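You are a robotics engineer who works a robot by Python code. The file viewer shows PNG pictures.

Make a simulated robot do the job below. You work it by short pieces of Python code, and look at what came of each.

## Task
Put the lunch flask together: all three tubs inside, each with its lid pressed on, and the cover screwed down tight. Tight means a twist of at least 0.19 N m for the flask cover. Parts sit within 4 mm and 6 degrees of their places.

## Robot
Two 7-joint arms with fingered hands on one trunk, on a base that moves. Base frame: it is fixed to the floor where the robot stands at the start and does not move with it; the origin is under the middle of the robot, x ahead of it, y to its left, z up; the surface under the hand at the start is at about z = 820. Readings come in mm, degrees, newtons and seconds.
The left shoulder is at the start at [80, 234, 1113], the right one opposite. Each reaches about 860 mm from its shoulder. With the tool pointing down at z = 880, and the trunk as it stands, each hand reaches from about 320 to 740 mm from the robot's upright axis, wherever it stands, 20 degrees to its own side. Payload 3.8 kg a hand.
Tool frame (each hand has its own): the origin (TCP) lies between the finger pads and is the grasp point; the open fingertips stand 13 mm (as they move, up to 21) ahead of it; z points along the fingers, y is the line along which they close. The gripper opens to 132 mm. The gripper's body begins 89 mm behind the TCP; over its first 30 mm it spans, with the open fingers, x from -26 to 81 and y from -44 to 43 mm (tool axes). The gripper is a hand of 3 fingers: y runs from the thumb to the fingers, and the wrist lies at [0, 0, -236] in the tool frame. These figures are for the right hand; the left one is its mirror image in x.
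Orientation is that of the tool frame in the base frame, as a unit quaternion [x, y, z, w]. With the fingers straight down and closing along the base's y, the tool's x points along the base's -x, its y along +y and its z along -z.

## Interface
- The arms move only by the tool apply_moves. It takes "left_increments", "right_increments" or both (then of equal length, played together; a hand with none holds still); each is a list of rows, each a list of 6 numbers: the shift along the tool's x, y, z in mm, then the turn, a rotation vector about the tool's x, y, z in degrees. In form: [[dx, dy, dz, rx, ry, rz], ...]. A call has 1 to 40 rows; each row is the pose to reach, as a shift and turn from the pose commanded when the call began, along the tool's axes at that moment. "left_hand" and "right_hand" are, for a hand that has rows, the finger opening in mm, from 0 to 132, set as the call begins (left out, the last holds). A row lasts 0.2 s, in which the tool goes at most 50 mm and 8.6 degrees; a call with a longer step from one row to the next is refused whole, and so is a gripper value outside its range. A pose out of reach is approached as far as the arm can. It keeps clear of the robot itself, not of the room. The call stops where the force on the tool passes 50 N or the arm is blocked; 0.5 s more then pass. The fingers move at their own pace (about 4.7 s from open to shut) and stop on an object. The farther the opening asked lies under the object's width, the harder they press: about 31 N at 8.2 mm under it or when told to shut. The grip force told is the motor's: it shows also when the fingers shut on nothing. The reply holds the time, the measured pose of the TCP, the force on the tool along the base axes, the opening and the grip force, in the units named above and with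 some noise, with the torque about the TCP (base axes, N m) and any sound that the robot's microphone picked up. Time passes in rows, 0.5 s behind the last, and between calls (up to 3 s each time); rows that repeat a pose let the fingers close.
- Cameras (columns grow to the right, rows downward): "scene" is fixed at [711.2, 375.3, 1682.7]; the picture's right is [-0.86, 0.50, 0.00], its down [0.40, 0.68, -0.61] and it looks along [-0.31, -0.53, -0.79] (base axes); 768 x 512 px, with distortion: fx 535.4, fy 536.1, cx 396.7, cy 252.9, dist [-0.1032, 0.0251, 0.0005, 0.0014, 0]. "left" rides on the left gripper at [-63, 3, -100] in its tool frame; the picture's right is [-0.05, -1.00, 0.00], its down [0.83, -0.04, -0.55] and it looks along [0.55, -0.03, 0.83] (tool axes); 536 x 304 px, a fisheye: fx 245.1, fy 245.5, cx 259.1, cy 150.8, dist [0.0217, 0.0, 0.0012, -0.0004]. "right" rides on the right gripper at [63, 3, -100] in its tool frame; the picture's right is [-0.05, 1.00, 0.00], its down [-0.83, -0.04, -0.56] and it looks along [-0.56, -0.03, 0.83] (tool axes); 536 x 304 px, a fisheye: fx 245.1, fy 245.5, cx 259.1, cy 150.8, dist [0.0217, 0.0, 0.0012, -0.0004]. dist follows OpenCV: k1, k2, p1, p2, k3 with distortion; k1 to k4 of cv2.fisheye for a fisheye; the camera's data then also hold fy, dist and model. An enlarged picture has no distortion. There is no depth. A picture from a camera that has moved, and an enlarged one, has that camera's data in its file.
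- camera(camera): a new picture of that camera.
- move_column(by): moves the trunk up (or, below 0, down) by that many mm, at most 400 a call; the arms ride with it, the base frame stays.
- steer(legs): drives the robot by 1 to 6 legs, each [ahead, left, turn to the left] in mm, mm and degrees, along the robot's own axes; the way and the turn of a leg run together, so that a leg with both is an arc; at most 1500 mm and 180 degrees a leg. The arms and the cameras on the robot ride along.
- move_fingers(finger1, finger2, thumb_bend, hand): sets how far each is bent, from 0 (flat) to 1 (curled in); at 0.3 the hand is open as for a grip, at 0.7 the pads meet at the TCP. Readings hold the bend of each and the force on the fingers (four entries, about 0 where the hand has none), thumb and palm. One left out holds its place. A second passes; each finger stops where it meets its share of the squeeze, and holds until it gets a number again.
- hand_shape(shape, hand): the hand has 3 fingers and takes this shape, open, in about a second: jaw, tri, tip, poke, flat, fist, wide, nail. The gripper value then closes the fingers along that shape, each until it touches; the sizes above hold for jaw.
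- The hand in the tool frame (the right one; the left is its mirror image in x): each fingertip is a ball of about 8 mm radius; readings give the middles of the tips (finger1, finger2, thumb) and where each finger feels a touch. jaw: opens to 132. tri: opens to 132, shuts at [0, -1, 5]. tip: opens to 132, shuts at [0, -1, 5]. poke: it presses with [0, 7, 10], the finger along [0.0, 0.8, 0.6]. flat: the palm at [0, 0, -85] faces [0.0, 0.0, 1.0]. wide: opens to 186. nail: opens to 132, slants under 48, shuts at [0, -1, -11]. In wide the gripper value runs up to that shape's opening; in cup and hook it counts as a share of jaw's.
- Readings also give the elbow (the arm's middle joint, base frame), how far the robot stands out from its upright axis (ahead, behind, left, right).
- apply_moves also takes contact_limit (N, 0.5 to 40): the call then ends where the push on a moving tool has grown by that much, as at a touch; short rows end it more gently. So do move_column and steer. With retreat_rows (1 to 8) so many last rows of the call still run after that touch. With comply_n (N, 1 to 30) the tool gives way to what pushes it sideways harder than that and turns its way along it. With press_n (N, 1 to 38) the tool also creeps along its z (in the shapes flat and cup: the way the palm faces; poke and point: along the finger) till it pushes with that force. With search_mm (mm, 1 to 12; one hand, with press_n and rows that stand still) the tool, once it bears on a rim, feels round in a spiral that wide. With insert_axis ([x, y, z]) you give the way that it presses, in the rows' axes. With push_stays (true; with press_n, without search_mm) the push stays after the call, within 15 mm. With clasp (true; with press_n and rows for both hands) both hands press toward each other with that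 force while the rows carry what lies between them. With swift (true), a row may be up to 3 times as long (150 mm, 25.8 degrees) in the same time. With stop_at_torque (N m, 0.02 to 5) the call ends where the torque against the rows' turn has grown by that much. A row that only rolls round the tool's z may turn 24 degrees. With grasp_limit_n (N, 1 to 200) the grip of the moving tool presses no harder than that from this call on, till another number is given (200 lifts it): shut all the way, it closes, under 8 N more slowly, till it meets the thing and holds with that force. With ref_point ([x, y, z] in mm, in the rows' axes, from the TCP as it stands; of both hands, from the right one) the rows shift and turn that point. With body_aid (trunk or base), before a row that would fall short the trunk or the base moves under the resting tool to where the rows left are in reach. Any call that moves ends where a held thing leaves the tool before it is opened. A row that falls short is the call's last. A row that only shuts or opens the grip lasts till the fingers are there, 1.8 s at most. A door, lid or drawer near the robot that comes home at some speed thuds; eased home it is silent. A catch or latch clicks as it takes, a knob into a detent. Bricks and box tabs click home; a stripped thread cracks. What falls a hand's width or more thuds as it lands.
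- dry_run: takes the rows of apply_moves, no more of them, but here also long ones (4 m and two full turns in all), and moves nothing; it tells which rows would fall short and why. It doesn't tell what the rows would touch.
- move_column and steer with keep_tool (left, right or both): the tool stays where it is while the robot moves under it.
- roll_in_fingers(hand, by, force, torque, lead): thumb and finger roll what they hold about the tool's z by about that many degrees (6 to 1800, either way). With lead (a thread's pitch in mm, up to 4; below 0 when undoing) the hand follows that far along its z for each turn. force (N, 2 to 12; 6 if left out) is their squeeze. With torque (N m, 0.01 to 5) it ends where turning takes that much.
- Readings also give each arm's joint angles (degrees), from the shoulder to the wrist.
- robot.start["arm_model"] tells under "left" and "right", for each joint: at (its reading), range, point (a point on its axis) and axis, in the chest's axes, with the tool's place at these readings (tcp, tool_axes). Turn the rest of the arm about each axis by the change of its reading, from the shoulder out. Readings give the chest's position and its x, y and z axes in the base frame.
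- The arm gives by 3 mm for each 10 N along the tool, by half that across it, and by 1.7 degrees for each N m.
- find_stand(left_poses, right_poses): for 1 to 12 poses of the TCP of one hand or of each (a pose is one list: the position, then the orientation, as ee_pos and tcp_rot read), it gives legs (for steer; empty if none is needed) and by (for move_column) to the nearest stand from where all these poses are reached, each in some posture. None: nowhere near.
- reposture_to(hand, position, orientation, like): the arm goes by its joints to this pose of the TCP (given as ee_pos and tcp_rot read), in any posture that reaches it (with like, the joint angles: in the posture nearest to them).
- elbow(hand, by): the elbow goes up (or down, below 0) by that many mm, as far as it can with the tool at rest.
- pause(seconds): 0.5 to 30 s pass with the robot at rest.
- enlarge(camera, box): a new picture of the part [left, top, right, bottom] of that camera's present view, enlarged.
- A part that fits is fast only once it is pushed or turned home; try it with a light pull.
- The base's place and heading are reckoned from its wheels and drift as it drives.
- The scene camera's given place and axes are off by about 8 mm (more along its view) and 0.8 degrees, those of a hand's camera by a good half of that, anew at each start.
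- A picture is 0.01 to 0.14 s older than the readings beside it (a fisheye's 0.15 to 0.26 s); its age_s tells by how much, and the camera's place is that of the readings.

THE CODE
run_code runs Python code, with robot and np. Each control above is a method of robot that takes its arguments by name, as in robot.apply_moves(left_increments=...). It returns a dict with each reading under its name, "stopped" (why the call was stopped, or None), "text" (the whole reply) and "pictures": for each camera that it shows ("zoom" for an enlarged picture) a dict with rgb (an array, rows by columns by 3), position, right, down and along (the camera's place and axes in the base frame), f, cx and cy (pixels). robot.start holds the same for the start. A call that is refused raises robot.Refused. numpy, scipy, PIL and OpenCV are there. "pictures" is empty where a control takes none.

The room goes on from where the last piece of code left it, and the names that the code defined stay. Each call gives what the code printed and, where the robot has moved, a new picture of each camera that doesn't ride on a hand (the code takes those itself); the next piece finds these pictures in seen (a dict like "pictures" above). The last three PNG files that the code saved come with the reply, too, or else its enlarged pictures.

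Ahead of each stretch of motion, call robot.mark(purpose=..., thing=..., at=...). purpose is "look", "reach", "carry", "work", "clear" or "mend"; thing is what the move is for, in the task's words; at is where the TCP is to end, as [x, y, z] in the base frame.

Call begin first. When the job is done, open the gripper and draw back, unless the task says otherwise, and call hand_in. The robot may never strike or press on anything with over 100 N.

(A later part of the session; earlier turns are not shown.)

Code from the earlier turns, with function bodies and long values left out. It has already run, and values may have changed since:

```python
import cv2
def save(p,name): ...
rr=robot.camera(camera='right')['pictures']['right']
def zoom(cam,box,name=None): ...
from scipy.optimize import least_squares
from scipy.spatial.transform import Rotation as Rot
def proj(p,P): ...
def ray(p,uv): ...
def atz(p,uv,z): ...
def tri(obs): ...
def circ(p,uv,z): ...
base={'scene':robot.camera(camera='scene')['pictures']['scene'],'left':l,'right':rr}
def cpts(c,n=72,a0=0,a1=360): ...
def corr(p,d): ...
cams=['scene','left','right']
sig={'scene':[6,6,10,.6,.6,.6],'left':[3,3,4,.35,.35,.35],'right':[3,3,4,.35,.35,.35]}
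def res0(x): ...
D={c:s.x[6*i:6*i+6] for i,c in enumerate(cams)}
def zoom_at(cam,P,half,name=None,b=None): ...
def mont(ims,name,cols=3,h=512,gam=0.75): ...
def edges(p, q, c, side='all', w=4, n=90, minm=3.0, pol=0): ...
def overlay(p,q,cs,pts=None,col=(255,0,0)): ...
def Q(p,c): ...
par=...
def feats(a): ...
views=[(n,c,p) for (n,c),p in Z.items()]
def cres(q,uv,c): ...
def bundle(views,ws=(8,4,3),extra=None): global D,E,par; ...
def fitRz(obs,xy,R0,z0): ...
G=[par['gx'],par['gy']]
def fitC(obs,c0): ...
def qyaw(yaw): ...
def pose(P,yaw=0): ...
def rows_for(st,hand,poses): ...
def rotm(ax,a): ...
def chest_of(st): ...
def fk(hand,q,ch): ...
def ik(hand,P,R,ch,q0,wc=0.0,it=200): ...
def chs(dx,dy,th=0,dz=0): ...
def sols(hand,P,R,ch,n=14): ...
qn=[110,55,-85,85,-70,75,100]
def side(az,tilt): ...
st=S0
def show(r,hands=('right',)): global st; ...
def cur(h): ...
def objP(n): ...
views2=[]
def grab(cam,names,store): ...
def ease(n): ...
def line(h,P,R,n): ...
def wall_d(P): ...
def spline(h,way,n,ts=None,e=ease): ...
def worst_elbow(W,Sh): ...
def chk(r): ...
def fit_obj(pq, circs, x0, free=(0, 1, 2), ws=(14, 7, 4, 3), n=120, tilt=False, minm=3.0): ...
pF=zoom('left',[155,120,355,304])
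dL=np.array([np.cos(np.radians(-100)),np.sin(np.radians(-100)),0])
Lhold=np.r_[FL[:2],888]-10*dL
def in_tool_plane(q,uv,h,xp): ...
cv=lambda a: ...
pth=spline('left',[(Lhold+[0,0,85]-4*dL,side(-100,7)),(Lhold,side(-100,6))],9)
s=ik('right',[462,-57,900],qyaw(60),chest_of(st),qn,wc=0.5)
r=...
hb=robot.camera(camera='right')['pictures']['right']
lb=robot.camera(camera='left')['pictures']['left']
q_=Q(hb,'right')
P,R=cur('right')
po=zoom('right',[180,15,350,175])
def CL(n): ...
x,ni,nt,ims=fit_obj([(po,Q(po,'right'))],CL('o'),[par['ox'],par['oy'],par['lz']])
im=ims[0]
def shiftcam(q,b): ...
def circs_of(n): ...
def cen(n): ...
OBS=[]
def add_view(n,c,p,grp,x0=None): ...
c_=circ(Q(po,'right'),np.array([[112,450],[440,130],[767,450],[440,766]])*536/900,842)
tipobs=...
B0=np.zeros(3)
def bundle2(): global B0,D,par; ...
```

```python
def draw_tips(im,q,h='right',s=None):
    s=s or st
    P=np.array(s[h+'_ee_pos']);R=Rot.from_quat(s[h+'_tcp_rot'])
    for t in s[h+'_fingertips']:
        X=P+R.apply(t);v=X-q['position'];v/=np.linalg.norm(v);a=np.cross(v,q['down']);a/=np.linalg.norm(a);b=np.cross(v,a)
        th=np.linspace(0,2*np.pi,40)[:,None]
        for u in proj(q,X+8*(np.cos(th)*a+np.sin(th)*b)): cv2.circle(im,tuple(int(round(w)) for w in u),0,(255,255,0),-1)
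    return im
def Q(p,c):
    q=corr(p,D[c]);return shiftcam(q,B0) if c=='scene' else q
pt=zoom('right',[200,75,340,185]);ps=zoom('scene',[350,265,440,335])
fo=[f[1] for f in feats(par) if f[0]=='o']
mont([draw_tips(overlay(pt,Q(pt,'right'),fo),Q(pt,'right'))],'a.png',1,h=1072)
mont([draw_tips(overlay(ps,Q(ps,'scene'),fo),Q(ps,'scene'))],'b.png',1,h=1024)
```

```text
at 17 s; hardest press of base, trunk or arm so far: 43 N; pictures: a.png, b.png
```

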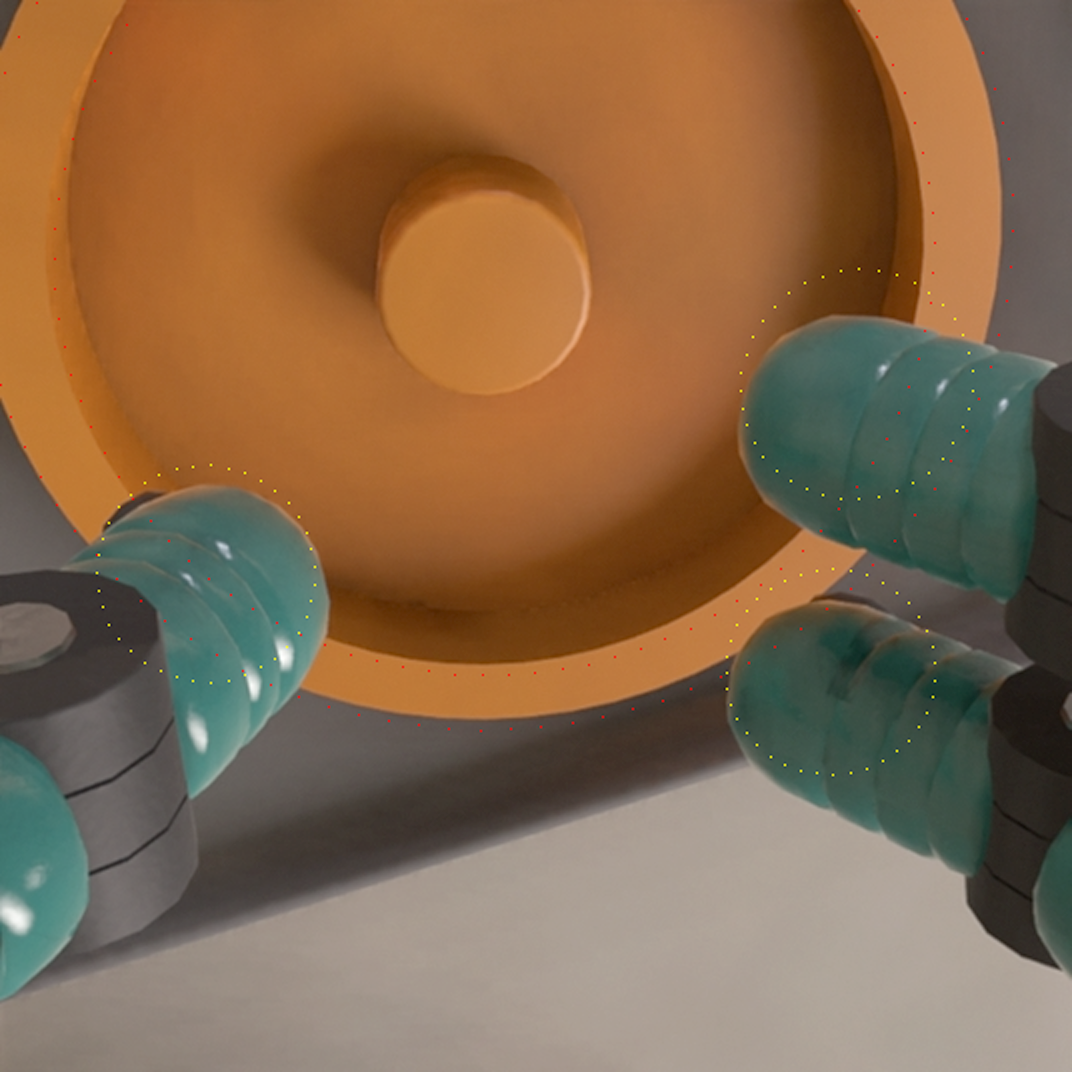

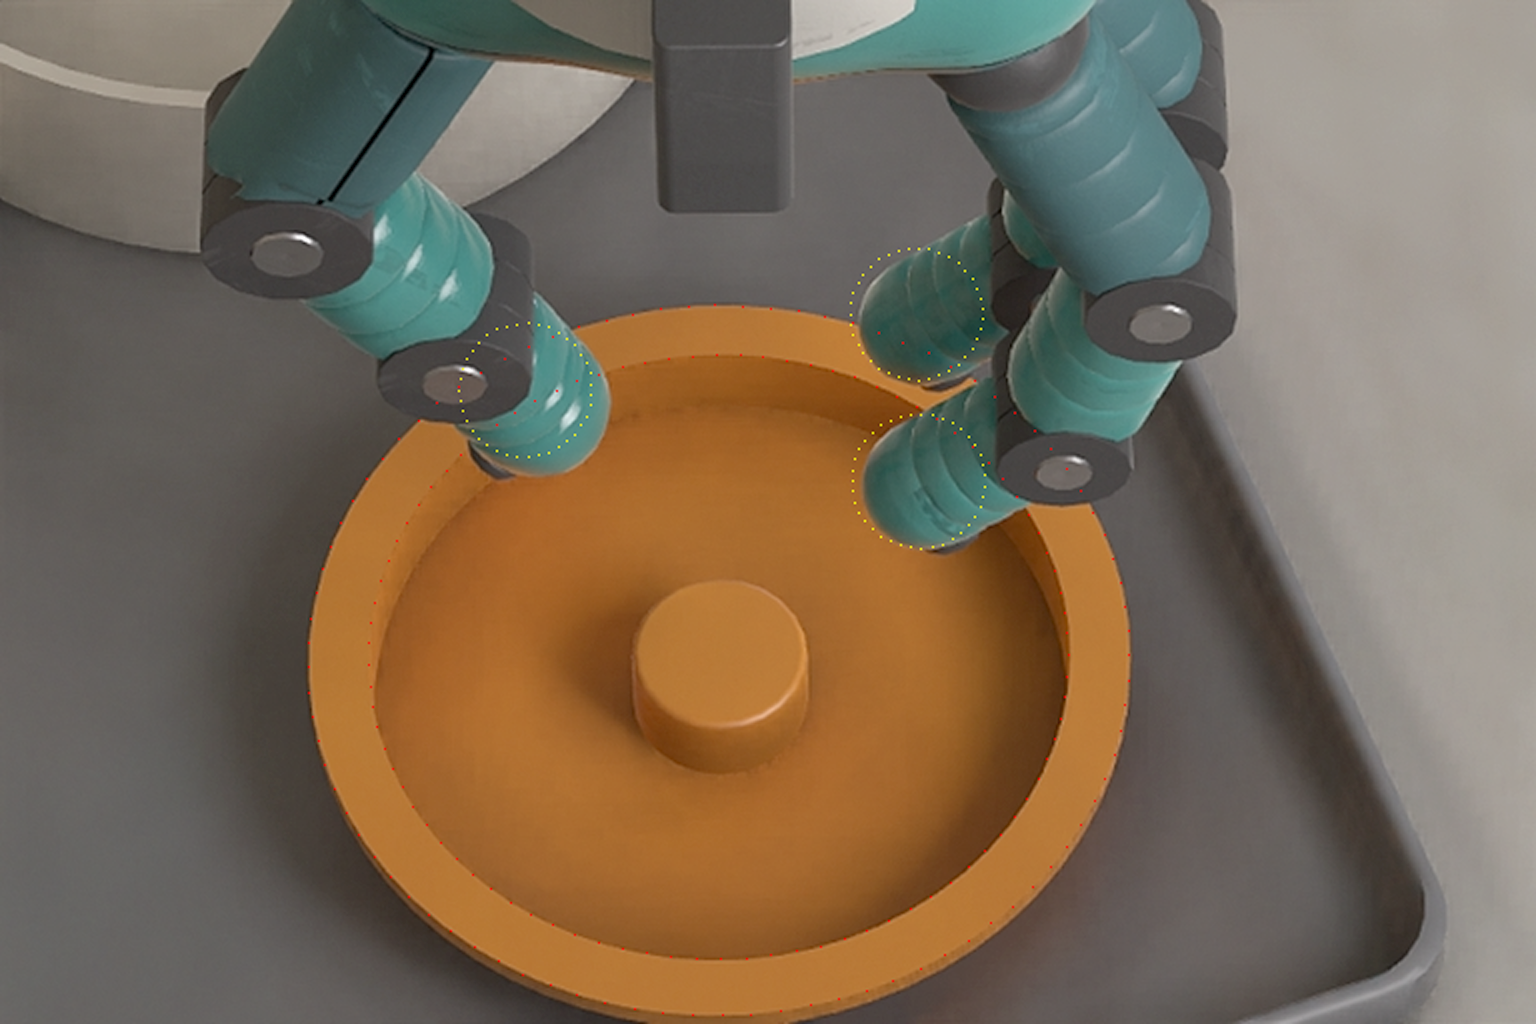

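```python
TW=cur('right')[0]+cur('right')[1].apply(st['right_fingertips'])
TIPS=[('right',pt,TW,np.array([[852,428],[830,702],[220,594]])/2),('scene',ps,TW,np.array([[924,318],[927,484],[545,410]])/2)]
def bundle3():
    global par,D,B0,G
    keys=list(par);gs=sorted({o[1] for o in OBS}-{'s'});nk=len(keys)
    def unpack(x): return {c:x[6*i:6*i+6] for i,c in enumerate(cams)},x[18:21],dict(zip(keys,x[21:21+nk])),dict(zip(gs,x[21+nk:].reshape(-1,6)))
    def res(x):
        Dd,b,a,G=unpack(x);F=feats(a);out=[];cache={}
        for c,g,p,fi,e in OBS:
            if id(p) not in cache:
                q=corr(p,Dd[c]+(G[g] if g!='s' else 0))
                cache[id(p)]=shiftcam(q,b) if g in('s','l0','r0') else q
            o=cres(cache[id(p)],e,np.array(F[fi][1]));out.append(np.sign(o)*np.sqrt(np.log1p((o/0.3)**2))*1.0)
        out+=[Dd[c]/sig[c]/1.4 for c in cams]+[b/[3,3,.3],(x[21:21+nk]-np.array([par[k] for k in keys]))*0.002]+[G[g]/([.3,.3,.3,.1,.1,.1] if g=='r2' else [.8,.8,.8,.15,.15,.15]) for g in gs]
        for c,p,W,uv in TIPS:
            q=corr(p,Dd[c]);q=shiftcam(q,b) if c=='scene' else q
            dv=(proj(q,W)-uv)*(((W-q['position'])@q['along'])/q['f'])[:,None]
            out.append(((dv[0]+dv[1])/4+dv[2]/2)/0.35)
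        return np.concatenate(out)
    s=least_squares(res,np.r_[np.concatenate([D[c] for c in cams]),B0,[par[k] for k in keys],np.zeros(6*len(gs))],max_nfev=30)
    D,B0,par,G=unpack(s.x)
    print(s.cost,D,B0,'tip res',s.fun[-4:]*.35);print(G);print({k:round(float(v),1) for k,v in par.items()})
bundle3()
x,ni,nt,ims=fit_obj([(po,Q(po,'right'))],circs_of('o'),cen('o'));print(x,ni,nt)
qq=Q(ps,'scene');O=cen('o')[:2]
print('knob top',fitRz([(qq,np.array([[636,655],[722,580],[807,655],[722,730]])/2)],O,10,840),'bot',fitRz([(qq,np.array([[633,695],[722,773],[809,695]])/2)],O,10,830))
print('floor',fitRz([(qq,np.array([[722,405],[376,700],[1066,700]])/2)],O,44,830))
qq=Q(pF,'left');k=536/512;F=cen('F')[:2]
print('step1',fitRz([(qq,np.array([[258,142],[115,275],[400,280]])*k)],F,58,910),'step2',fitRz([(qq,np.array([[255,196],[141,305],[367,305]])*k)],F,52,870),'floor',fitRz([(qq,np.array([[253,228],[150,330],[352,330]])*k)],F,52,830))
print('joints',in_tool_plane(Q(ps,'scene'),np.array([[288,255],[201,255],[455,384]])/2,'right',-11),in_tool_plane(Q(ps,'scene'),np.array([[1161,323],[1237,320],[1064,472]])/2,'right',-22))
```

```text
126.45771875347323 {'scene': array([  6.12,   3.06, -10.39,  -0.81,  -0.06,   0.39]), 'left': array([-4.72,  1.15, -7.49,  0.08, -0.03, -0.46]), 'right': array([ -7.3 ,   1.23, -10.25,   0.01,   0.26,  -0.01])} [ 0.57 -0.62 -0.1 ] tip res [ 0.26 -0.46 -0.67 -0.51]
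{'l0': array([-0.12, -0.56,  0.64,  0.09,  0.09,  0.1 ]), 'l1': array([ 1.5 ,  0.63, -1.08,  0.01, -0.01,  0.32]), 'l2': array([-1.55, -0.02,  0.29, -0.09, -0.09, -0.47]), 'r0': array([-0.24, -0.27,  0.35,  0.01, -0.1 , -0.06]), 'r1': array([-3.11,  0.67,  1.57, -0.01, -0.14,  0.04]), 'r2': array([ 0.24,  0.29, -0.27, -0.09,  0.07,  0.01])}
{'gx': 429.2, 'gy': -338.2, 'yx': 570.6, 'yy': -363.6, 'ox': 464.4, 'oy': -59.3, 'cx': 601.5, 'cy': -205.4, 'Sx': 539.6, 'Sy': -495.9, 'Mx': 397.3, 'My': -465.1, 'Bx': 452.9, 'By': -204.7, 'Fx': 622.1, 'Fy': 98.0, 'lz': 837.6, 'gR': 57.8, 'gr': 50.1, 'yR': 63.8, 'yr': 56.2, 'oR': 51.8, 'orr': 44.1, 'Sz': 858.9, 'Mz': 858.9, 'Bz': 858.9, 'SR': 50.3, 'MR': 56.3, 'BR': 62.3, 'Sr': 47.7, 'Mr': 53.7, 'Br': 59.7, 'tz': 824.7, 'Fz': 949.5, 'FR': 69.8, 'Fr': 65.7}
[464.6  -59.85 837.06   0.     0.  ] 160 178
knob top (array([ 10.87, 835.99]), np.float64(0.46)) bot (array([ 11.21, 825.67]), np.float64(0.2))
floor (array([ 43.94, 825.58]), np.float64(0.19))
step1 (array([ 59.24, 904.39]), np.float64(1.67)) step2 (array([ 53.53, 864.06]), np.float64(1.44)) floor (array([ 52.58, 830.82]), np.float64(0.94))
joints [[-11.   -50.73 -44.59]
 [-11.   -60.67 -44.81]
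 [-11.   -32.75 -16.98]] [[-22.    48.77 -45.02]
 [-22.    57.39 -45.45]
 [-22.    38.42 -13.54]]
at 17 s; hardest press of base, trunk or arm so far: 43 N; pictures: none, as the robot has not moved
```

```python
Y0=qyaw(60)
def go(path,h='right',**kw):
    r=robot.apply_moves(**{h+'_increments':rows_for(st,h,path)},**kw);show(r,(h,));return r
def down(mm,n,**kw):
    r=robot.apply_moves(right_increments=[[0,0,mm*(i+1)/n,0,0,0] for i in range(n)],**kw);show(r);return r
robot.mark(purpose='reach',thing='lid of the small tub',at=[465,-60,839])
r=go(line('right',[465,-60,846],Y0,6));chk(r)
def look_lid(n,x0,tilt=True,name='a.png'):
    p=zoom('right',[130,15,390,250])
    x,ni,nt,ims=fit_obj([(p,Q(p,'right'))],[(0,par[n+'R'],'all',-1),(0,par['orr' if n=='o' else n+'r'],'all',1)],x0,tilt=tilt,n=180)
    P,R=cur('right');print(n,'at',x,ni,nt,'in tool',R.inv().apply(x[:3]-P))
    return x,draw_tips(ims[0],Q(p,'right'))
x,im=look_lid('o',cen('o'));mont([im],'a.png',1,h=900)
```

```text
t 18.1 stopped: None
right [466.1, -59.8, 847.4] ypr [59.85 -0.04  0.16] F [-0.1, -1.1, -0.3] T [-0.01, -0.02, 0.0] w 30.3 gf 0.1
   tips [[11.9, 23.0, 5.8], [-12.1, 22.8, 5.6], [0.3, -24.3, 3.6]] ff [0.0, 0.0, 0.0, 0.1, 0.0, 0.1] q [110.3, 66.9, -87.6, 119.2, -87.3, 75.7, 106.0] elb [366.6, -334.7, 1155.0]
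  > right joints allow a turn about the tool's z of: [60.0, -270.0]
  > hardest press of base, trunk or arm so far: 43 N
  > stops so far: 2
o at [464.62 -60.15 836.2    0.13   0.02] 254 278 in tool [ 1.08  1.09 11.2 ]
at 18 s; hardest press of base, trunk or arm so far: 43 N; pictures: scene, a.png
```

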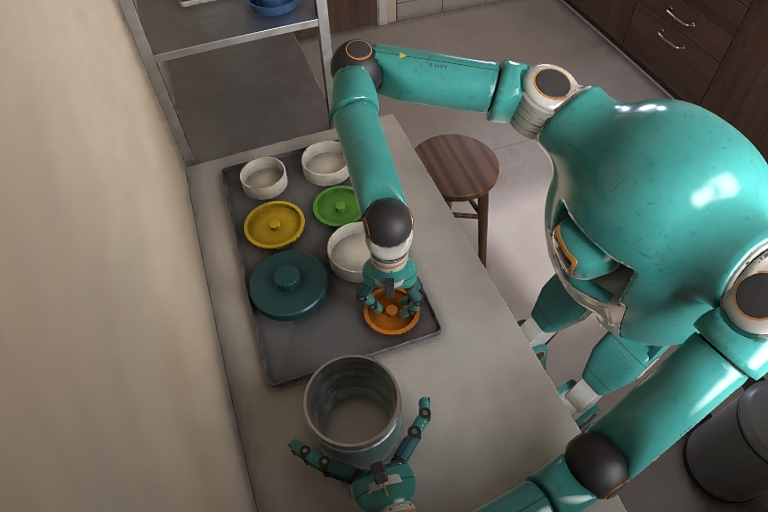

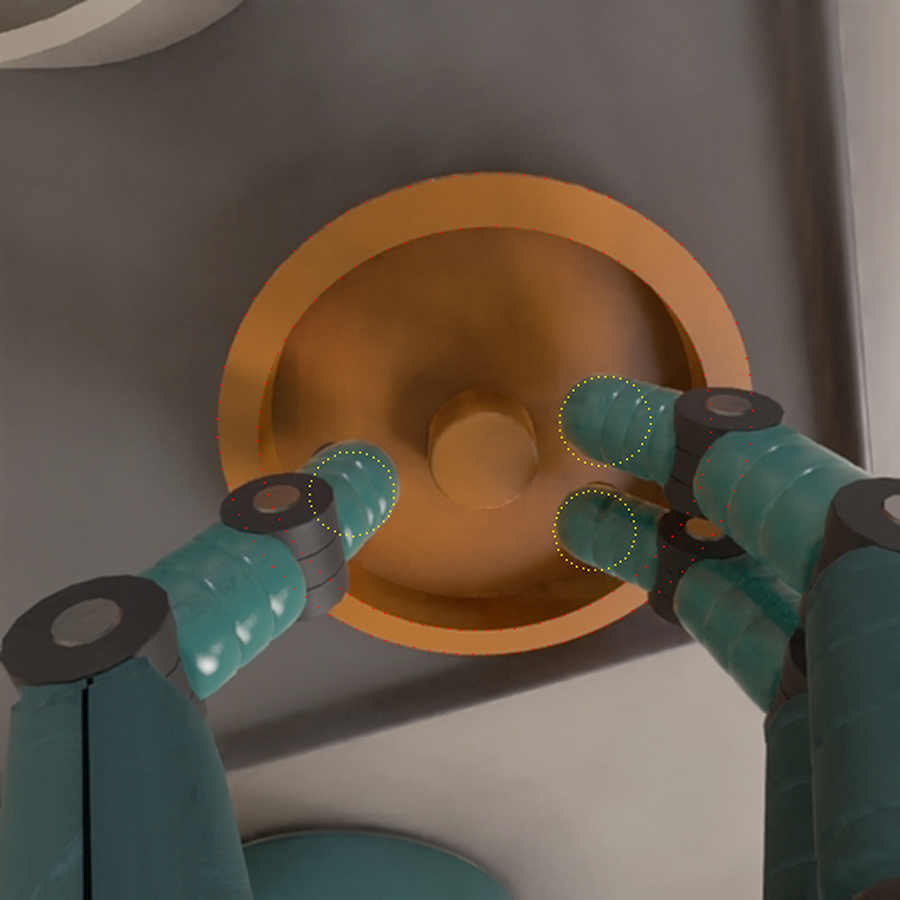

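```python
rows=[[1.0*min(1,z/6),0.4*min(1,z/6),z,0,0,0] for z in (3,6,7.5,8.5,9.3,10.1,10.9,11.7,12.5)]
r=robot.apply_moves(right_increments=rows,contact_limit=2.5);show(r)
x,im=look_lid('o',x);mont([im],'a.png',1,h=700)
```

```text
t 19.4 stopped: stopped in row 4 (right hand): the force on the tool changed by as much as was asked; the commanded pose now lies on the row's line, as far along as the tool got
right [464.6, -58.6, 841.2] ypr [59.85 -0.04  0.16] F [0.3, -1.4, 0.4] T [-0.02, -0.02, -0.01] w 30.6 gf 0.0
   tips [[11.9, 23.0, 5.8], [-12.1, 22.8, 5.6], [0.3, -24.3, 3.6]] ff [0.1, 0.1, 0.2, 0.0, 0.5, 0.1] q [109.6, 66.7, -87.8, 119.4, -88.2, 75.3, 106.3] elb [365.9, -334.6, 1148.4]
  > right_touch: [-, -, [1.7, -27.3, 14.1]]
  > right joints allow a turn about the tool's z of: [60.0, -270.0]
  > hardest press of base, trunk or arm so far: 43 N
  > stops so far: 2
  > stopped in row 4 (right hand): the force on the tool changed by as much as was asked; the commanded pose now lies on the row's line, as far along as the tool got
o at [464.92 -60.22 840.42   0.06   0.05] 251 278 in tool [ 1.24 -1.09  0.78]
at 19 s; hardest press of base, trunk or arm so far: 43 N; pictures: scene, a.png
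```

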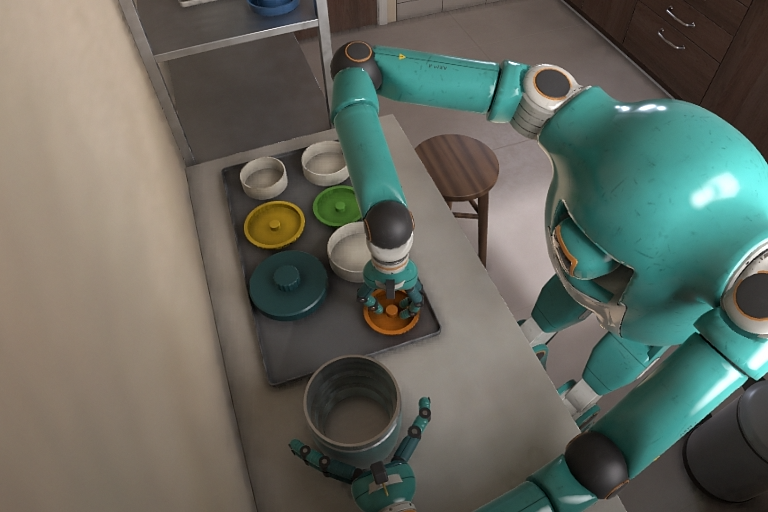

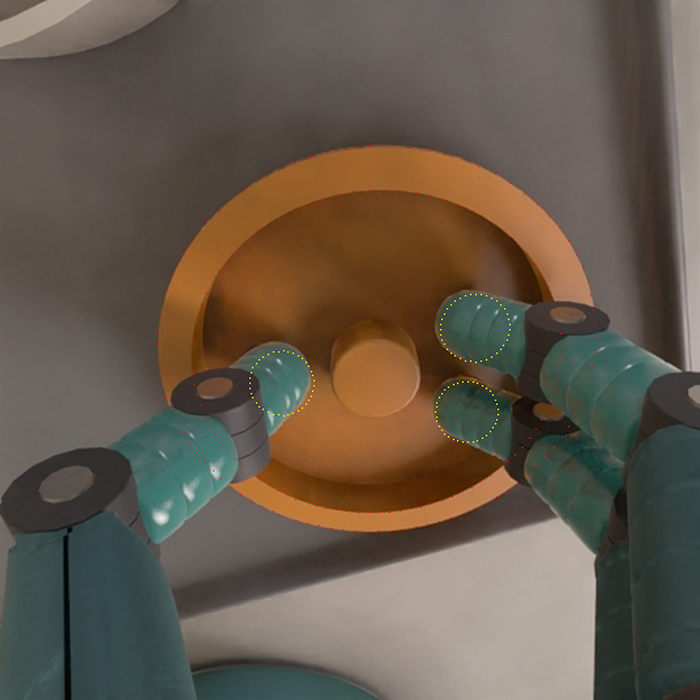

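```python
r=robot.camera(camera='right');print(r['text'][:300]);print(r['pictures']['right']['position'])
for i in range(3):
    x,im=look_lid('o',x)
ps2=zoom('scene',[350,270,440,340])
mont([im,draw_tips(ps2['rgb'].copy(),Q(ps2,'scene'))],'a.png',1,h=700)
```

```text
taken
[ 430.9 -112.7  942.7]
o at [464.92 -60.22 840.42   0.06   0.05] 252 274 in tool [ 1.24 -1.09  0.77]
o at [464.92 -60.22 840.42   0.06   0.06] 251 276 in tool [ 1.24 -1.09  0.77]
o at [464.92 -60.22 840.43   0.06   0.06] 252 275 in tool [ 1.24 -1.09  0.77]
at 19 s; hardest press of base, trunk or arm so far: 43 N; pictures: a.png
```

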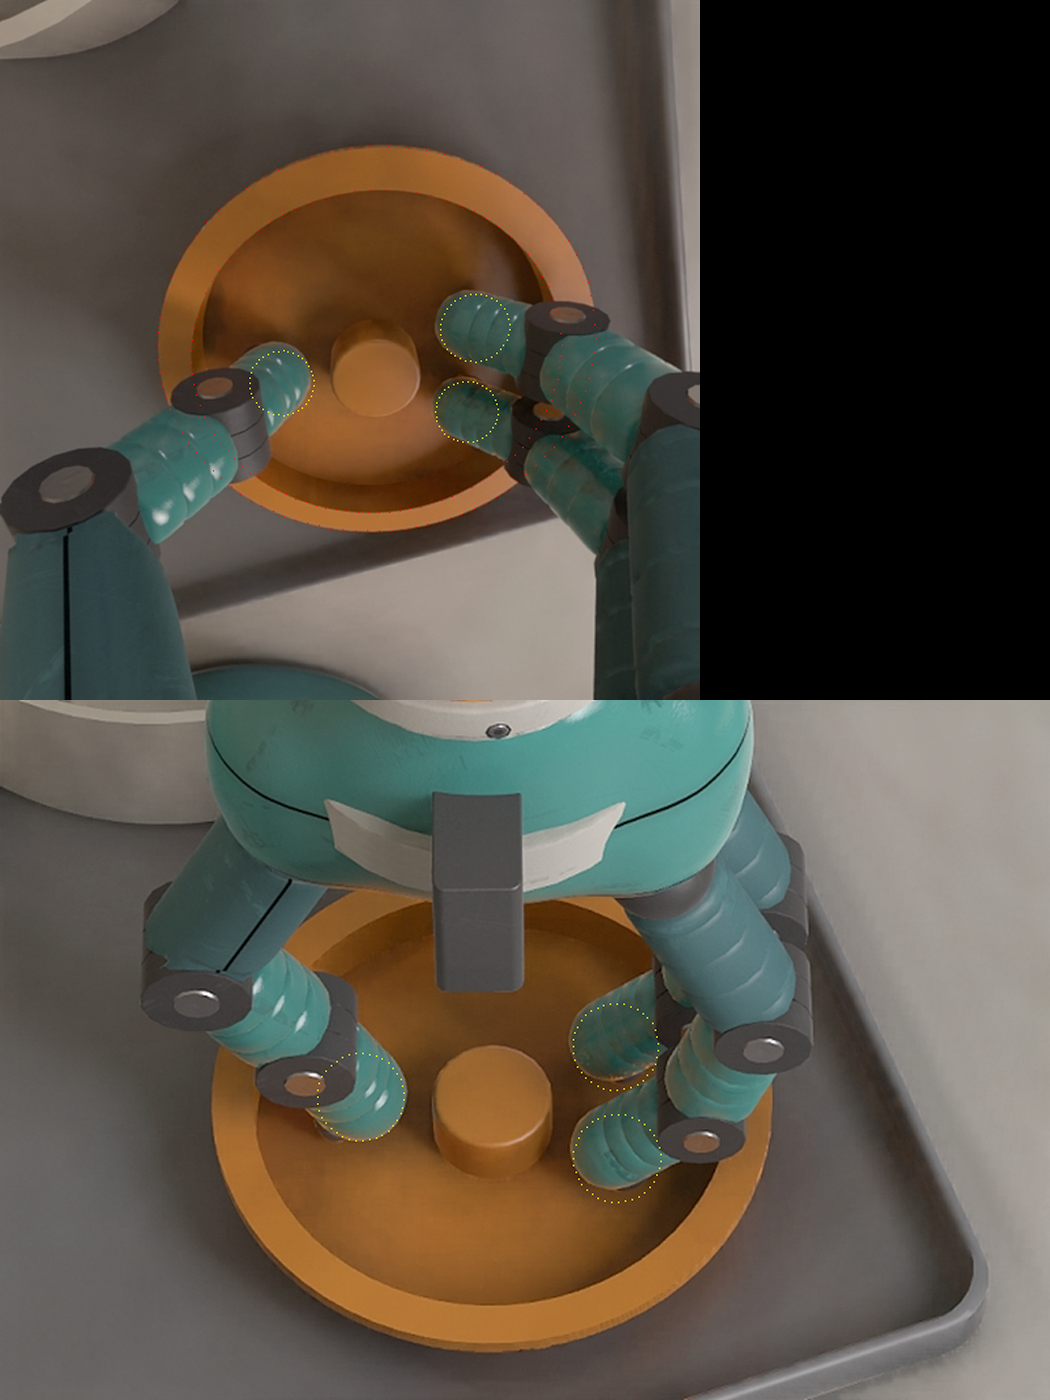

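```python
r=robot.apply_moves(right_increments=[[0,0,0,0,0,0]]*3,right_hand=0,grasp_limit_n=16,press_n=3);show(r)
x,im=look_lid('o',x)
ps2=zoom('scene',[350,270,440,340])
mont([im,draw_tips(ps2['rgb'].copy(),Q(ps2,'scene'))],'a.png',1,h=700)
```

```text
t 21.6 stopped: None
right [464.8, -58.4, 840.7] ypr [59.85 -0.04  0.16] F [-0.9, -1.3, 4.7] T [-0.02, 0.01, 0.01] w 14.0 gf 16.3
   tips [[11.4, 13.8, 5.5], [-12.3, 15.1, 4.6], [0.1, -13.3, 4.3]] ff [6.2, 9.1, 0.0, 0.0, 17.2, 0.1] q [109.5, 66.7, -87.7, 119.4, -88.3, 75.2, 106.3] elb [365.9, -334.6, 1148.4]
  > left_mean force: [-0.31, -0.19, -0.29]
  > right_mean force: [0.2, -0.29, 2.81]
  > right_touch: [[7.6, 9.0, 5.1], [-8.4, 11.5, 6.4], [-0.2, -9.8, 6.2]]
  > right joints allow a turn about the tool's z of: [60.0, -270.0]
  > hardest press of base, trunk or arm so far: 43 N
  > stops so far: 2
o at [463.6  -59.19 840.35   0.06   0.04] 257 285 in tool [1.29 0.64 0.35]
at 22 s; hardest press of base, trunk or arm so far: 43 N; pictures: scene, a.png
```

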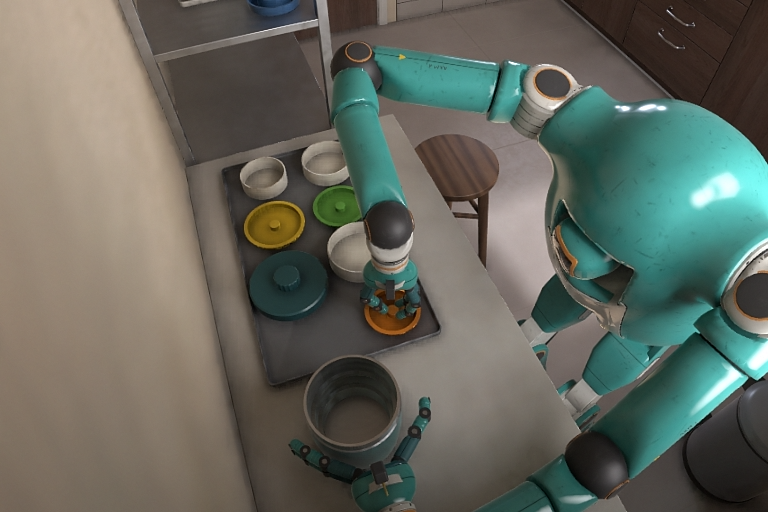

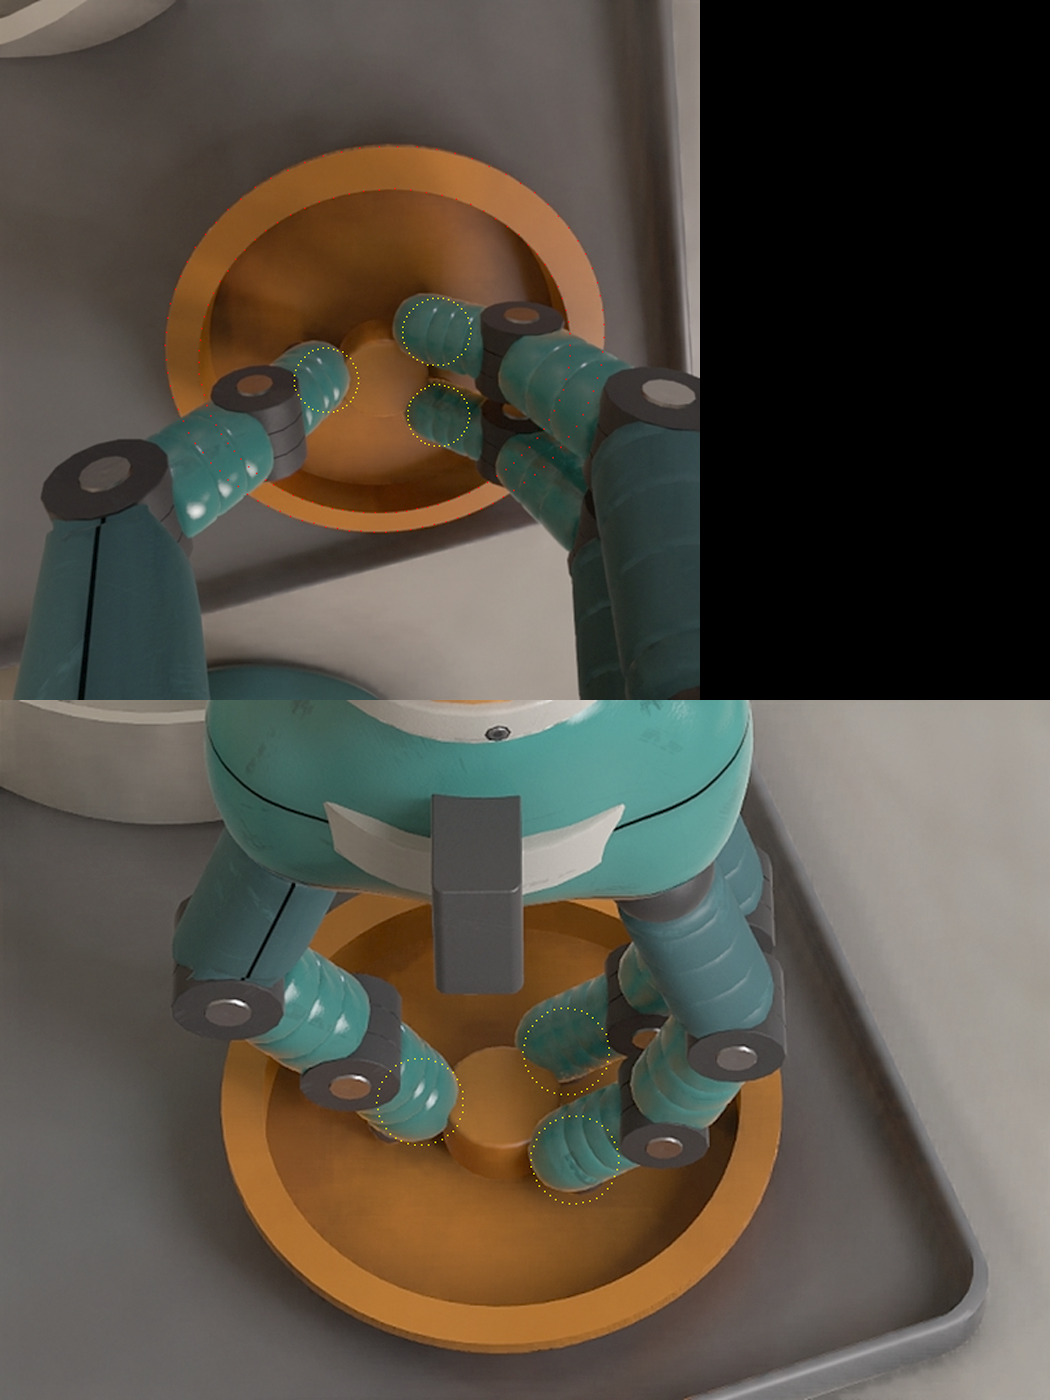

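```python
def plane(q,a,b):
    d=ray(q,[a,b]);n=np.cross(d[0],d[1]);n/=np.linalg.norm(n);return n,n@q['position']
qb=Q(base['scene'],'scene');qr0=Q(rr,'right')
n1,c1=plane(qb,[155,60],[320,24]);n2,c2=plane(qr0,[10,100],[110,45])
for xx in (400,550): print('board edge',np.linalg.solve(np.array([n1,n2,[1,0,0]]),[c1,c2,xx]))
n1,c1=plane(qb,[188,160],[125,10]);n2,c2=plane(qr0,[106,222],[75,262])
for zz in (850,1100): print('post',np.linalg.solve(np.array([n1,n2,[0,0,1]]),[c1,c2,zz]))
print('camera block over small tub',np.array([539.6,-495.9,870])+Y0.apply([90,0,-100]),' over middle tub',np.array([397,-465,870])+Y0.apply([90,0,-100]))
P,R=cur('right')
pth=spline('right',[(P+[0,0,30],Y0),([474,-115,912],Y0),([525,-415,915],Y0)],16,ts=[0,0.14,0.34,1])
print(np.array([p for p,_ in pth]).round());print(robot.dry_run(right_increments=rows_for(st,'right',pth+[(np.array([539.6,-496,862]),Y0)]))['text'])
```

```text
board edge [  400.   -1287.29   717.59]
board edge [  550.   -2387.8    114.86]
post [ 671.41 -654.73  850.  ]
post [ 672.3  -719.91 1100.  ]
camera block over small tub [ 494.6  -573.84  970.  ]  over middle tub [ 352.   -542.94  970.  ]
[[ 465.  -58.  847.]
 [ 465.  -58.  855.]
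 [ 465.  -58.  867.]
 [ 465.  -63.  881.]
 [ 469.  -83.  900.]
 [ 474. -112.  912.]
 [ 478. -141.  913.]
 [ 484. -173.  913.]
 [ 489. -207.  914.]
 [ 496. -243.  914.]
 [ 502. -280.  915.]
 [ 508. -315.  915.]
 [ 513. -348.  915.]
 [ 518. -376.  915.]
 [ 522. -399.  915.]
 [ 525. -415.  915.]]
every row is in reach
right fingertips at the last pose, as now bent (base frame): [[524.0, -500.0, 858.0], [534.0, -479.0, 858.0], [553.0, -503.0, 859.0]]
at 22 s; hardest press of base, trunk or arm so far: 43 N; pictures: scene
```

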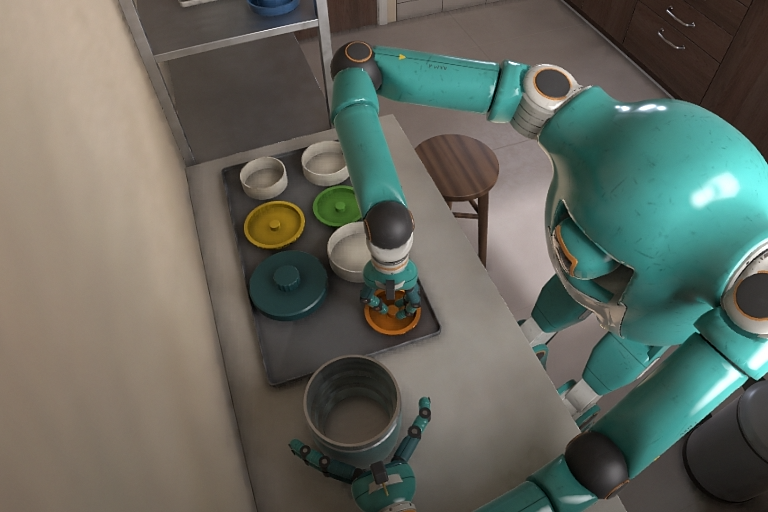

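```python
robot.mark(purpose='carry',thing='lid of the small tub',at=[540,-496,862])
r=go(pth+[pth[-1]]);chk(r)
def look_tub(n,x0=None,cam='right',half=80):
    x0=cen(n) if x0 is None else x0
    p=zoom_at(cam,x0-[0,0,10],half)
    x,ni,nt,ims=fit_obj([(p,Q(p,cam))],circs_of(n),x0,n=180,ws=(20,10,5,3))
    print(n,cam,'at',x[:3],ni,nt);return x,ims[0]
P,R=cur('right');xl,im=look_lid('o',P+R.apply([1.3,0.6,0.5]))
xt,im2=look_tub('S')
mont([im,im2],'a.png',2,h=700)
```

```text
t 25.2 stopped: None
right [526.5, -415.0, 915.1] ypr [60.36 -0.06 -0.1 ] F [0.4, -0.9, 0.4] T [0.0, 0.01, 0.01] w 14.0 gf 16.1
   tips [[11.4, 13.8, 5.5], [-12.3, 15.1, 4.6], [0.1, -13.3, 4.3]] ff [6.1, 7.8, 0.0, 0.0, 14.2, 0.0] q [104.8, 97.5, -86.4, 84.2, -75.5, 82.9, 38.7] elb [229.7, -430.8, 1180.1]
  > right_touch: [[6.7, 9.0, 4.8], [-8.3, 10.7, 4.7], [0.0, -9.0, 4.5]]
  > right joints allow a turn about the tool's z of: [130.0, -210.0]
  > hardest press of base, trunk or arm so far: 43 N
  > stops so far: 2
o at [ 525.46 -414.78  913.53   -0.38    0.18] 224 272 in tool [0.32 1.02 1.57]
S right at [ 541.27 -499.19  859.27] 119 126
at 25 s; hardest press of base, trunk or arm so far: 43 N; pictures: scene, a.png
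```

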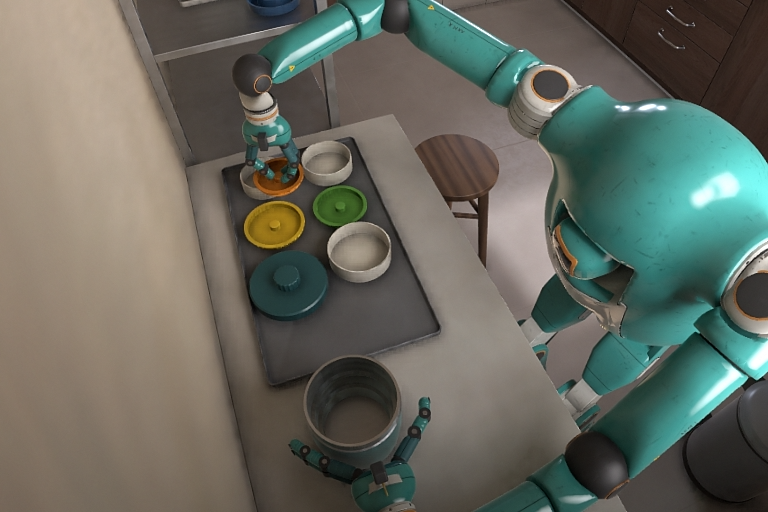

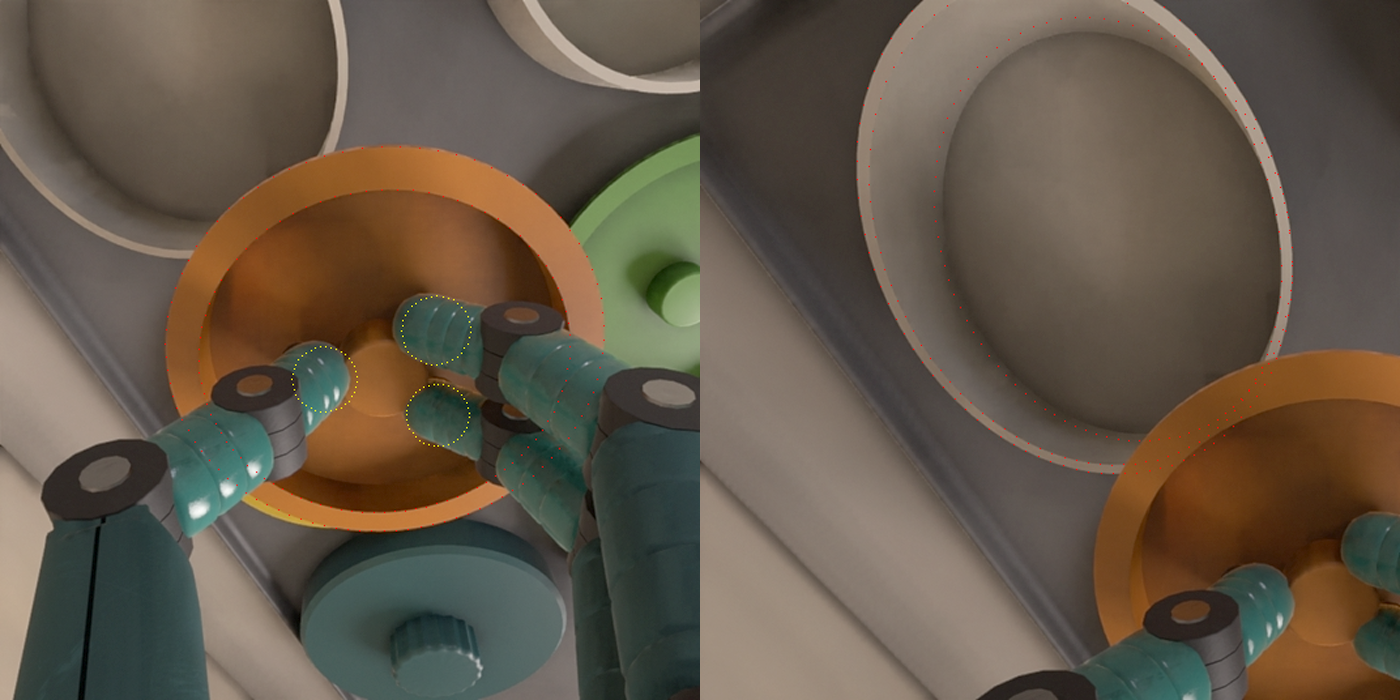

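```python
def over(dv,n=8):
    P,R=cur('right');dv=np.array(dv)
    return spline('right',[(P+dv*[0.8,0.8,0.45],R),(P+dv,R)],n)
dv=xt[:3]-xl[:3]+[0,0,19]
pth=over(dv);r=go(pth+[pth[-1]]);chk(r)
def scene_check(ln,tn,gap):
    c=cen(tn)+[0,0,gap];p=zoom_at('scene',c-[0,0,15],65);q=Q(p,'scene')
    x,ni,nt,ims=fit_obj([(p,q)],circs_of(ln),c,free=(0,1),n=180)
    print('scene: lid minus tub',x[:2]-cen(tn)[:2],ni,nt,'in tool',cur('right')[1].inv().apply(np.r_[x[:2]-cen(tn)[:2],0]))
    p2=dict(p);p2['rgb']=ims[0]
    return overlay(p2,q,[f[1] for f in feats(par) if f[0]==tn])
P,R=cur('right');xl,im=look_lid('o',P+R.apply([1,0.8,1]))
im2=scene_check('o','S',19)
xm,im3=look_tub('M')
mont([im,im3,im2],'a.png',2,h=650)
```

```text
t 27.2 stopped: None
right [541.4, -500.6, 880.1] ypr [60.36 -0.12 -0.2 ] F [0.2, -0.1, -0.5] T [0.0, 0.02, 0.01] w 14.0 gf 15.7
   tips [[11.4, 13.8, 5.5], [-12.3, 15.1, 4.6], [0.1, -13.3, 4.3]] ff [6.0, 7.8, 0.1, 0.0, 14.2, 0.0] q [97.7, 91.8, -86.6, 62.3, -72.6, 80.3, 20.8] elb [251.9, -424.7, 1156.1]
  > right_touch: [[7.6, 9.4, 4.4], [-8.2, 11.1, 5.1], [-0.5, -9.2, 4.2]]
  > right joints allow a turn about the tool's z of: [150.0, -190.0]
  > hardest press of base, trunk or arm so far: 43 N
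  > stops so far: 2
o at [ 540.51 -500.42  878.57   -0.59    0.2 ] 216 271 in tool [0.28 0.87 1.53]
scene: lid minus tub [ 1.66 -3.79] 148 225 in tool [ 2.48 -3.31  0.02]
M right at [ 397.26 -466.54  859.27] 220 234
at 27 s; hardest press of base, trunk or arm so far: 43 N; pictures: scene, a.png
```

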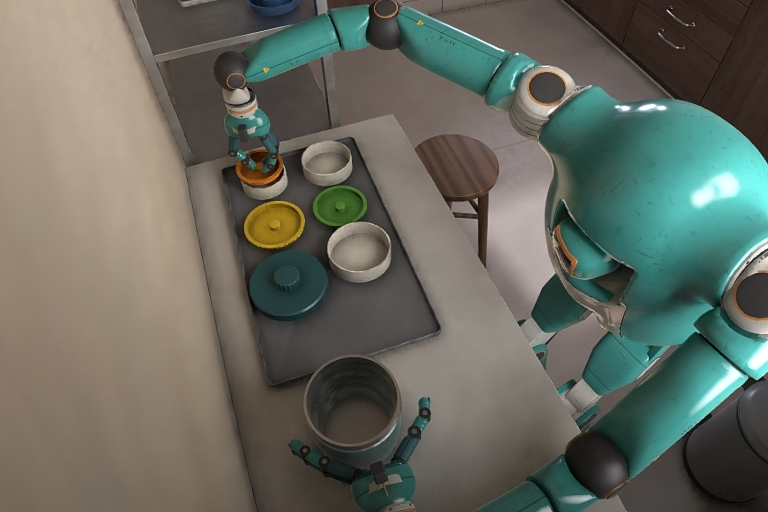

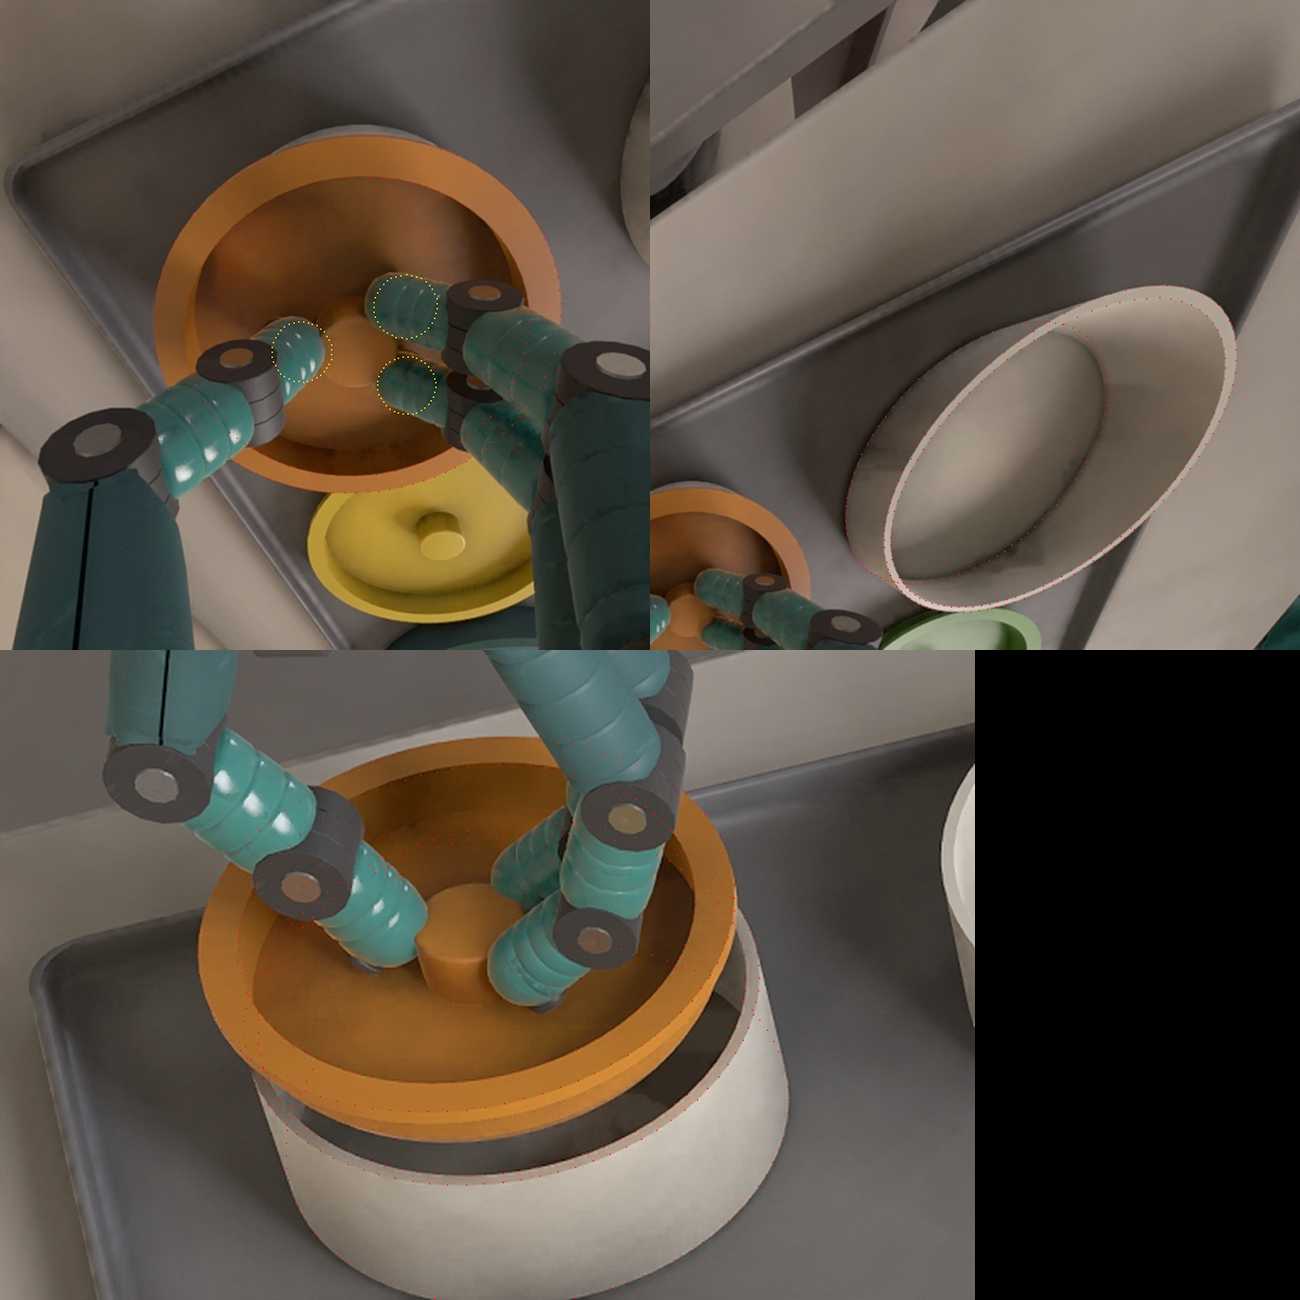

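```python
im2=scene_check('o','S',19.3)
def rel(dvs,**kw):
    P,R=cur('right');return go([(P+np.array(d,float),R) for d in dvs],**kw)
c=np.array([-1.5,3.4,0])
r=rel([c*0.6+[0,0,-0.5],c+[0,0,-1.5]]+[c+[0,0,-z] for z in (3.5,6,8.5,11,13,15,16.5)],contact_limit=5)
P,R=cur('right');xl,im=look_lid('o',P+R.apply([1,0.8,1]))
xm,im3=look_tub('M');gap=xl[2]-xm[2];print('gap',gap)
im2=scene_check('o','S',gap)
mont([im,im2],'a.png',2,h=600)
```

```text
scene: lid minus tub [ 1.65 -3.69] 147 220 in tool [ 2.39 -3.26  0.02]
t 29.3 stopped: stopped in row 8 (right hand): the force on the tool changed by as much as was asked; the commanded pose now lies on the row's line, as far along as the tool got
right [539.7, -497.4, 872.3] ypr [60.35 -0.3  -0.75] F [0.8, -0.2, 1.4] T [-0.09, -0.06, 0.0] w 13.3 gf 15.7
   tips [[11.5, 13.7, 3.7], [-12.3, 15.1, 4.6], [0.1, -13.3, 4.3]] ff [6.8, 8.3, 0.0, 0.0, 17.1, 0.0] q [96.8, 92.4, -86.5, 64.5, -73.0, 78.6, 22.3] elb [254.1, -429.7, 1157.7]
  > right_touch: [[7.0, 9.2, 5.0], [-8.5, 11.3, 4.1], [-0.6, -10.4, 6.2]]
  > right joints allow a turn about the tool's z of: [150.0, -190.0]
  > hardest press of base, trunk or arm so far: 43 N
  > stops so far: 2
  > stopped in row 8 (right hand): the force on the tool changed by as much as was asked; the commanded pose now lies on the row's line, as far along as the tool got
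o at [ 538.23 -495.54  870.53   -3.51    1.15] 223 274 in tool [-0.91  2.22  1.74]
M right at [ 396.2  -463.77  861.4 ] 214 228
gap 9.122717773874228
scene: lid minus tub [-0.15 -0.17] 48 148 in tool [0.22 0.05 0.  ]
at 29 s; hardest press of base, trunk or arm so far: 43 N; pictures: scene, a.png
```

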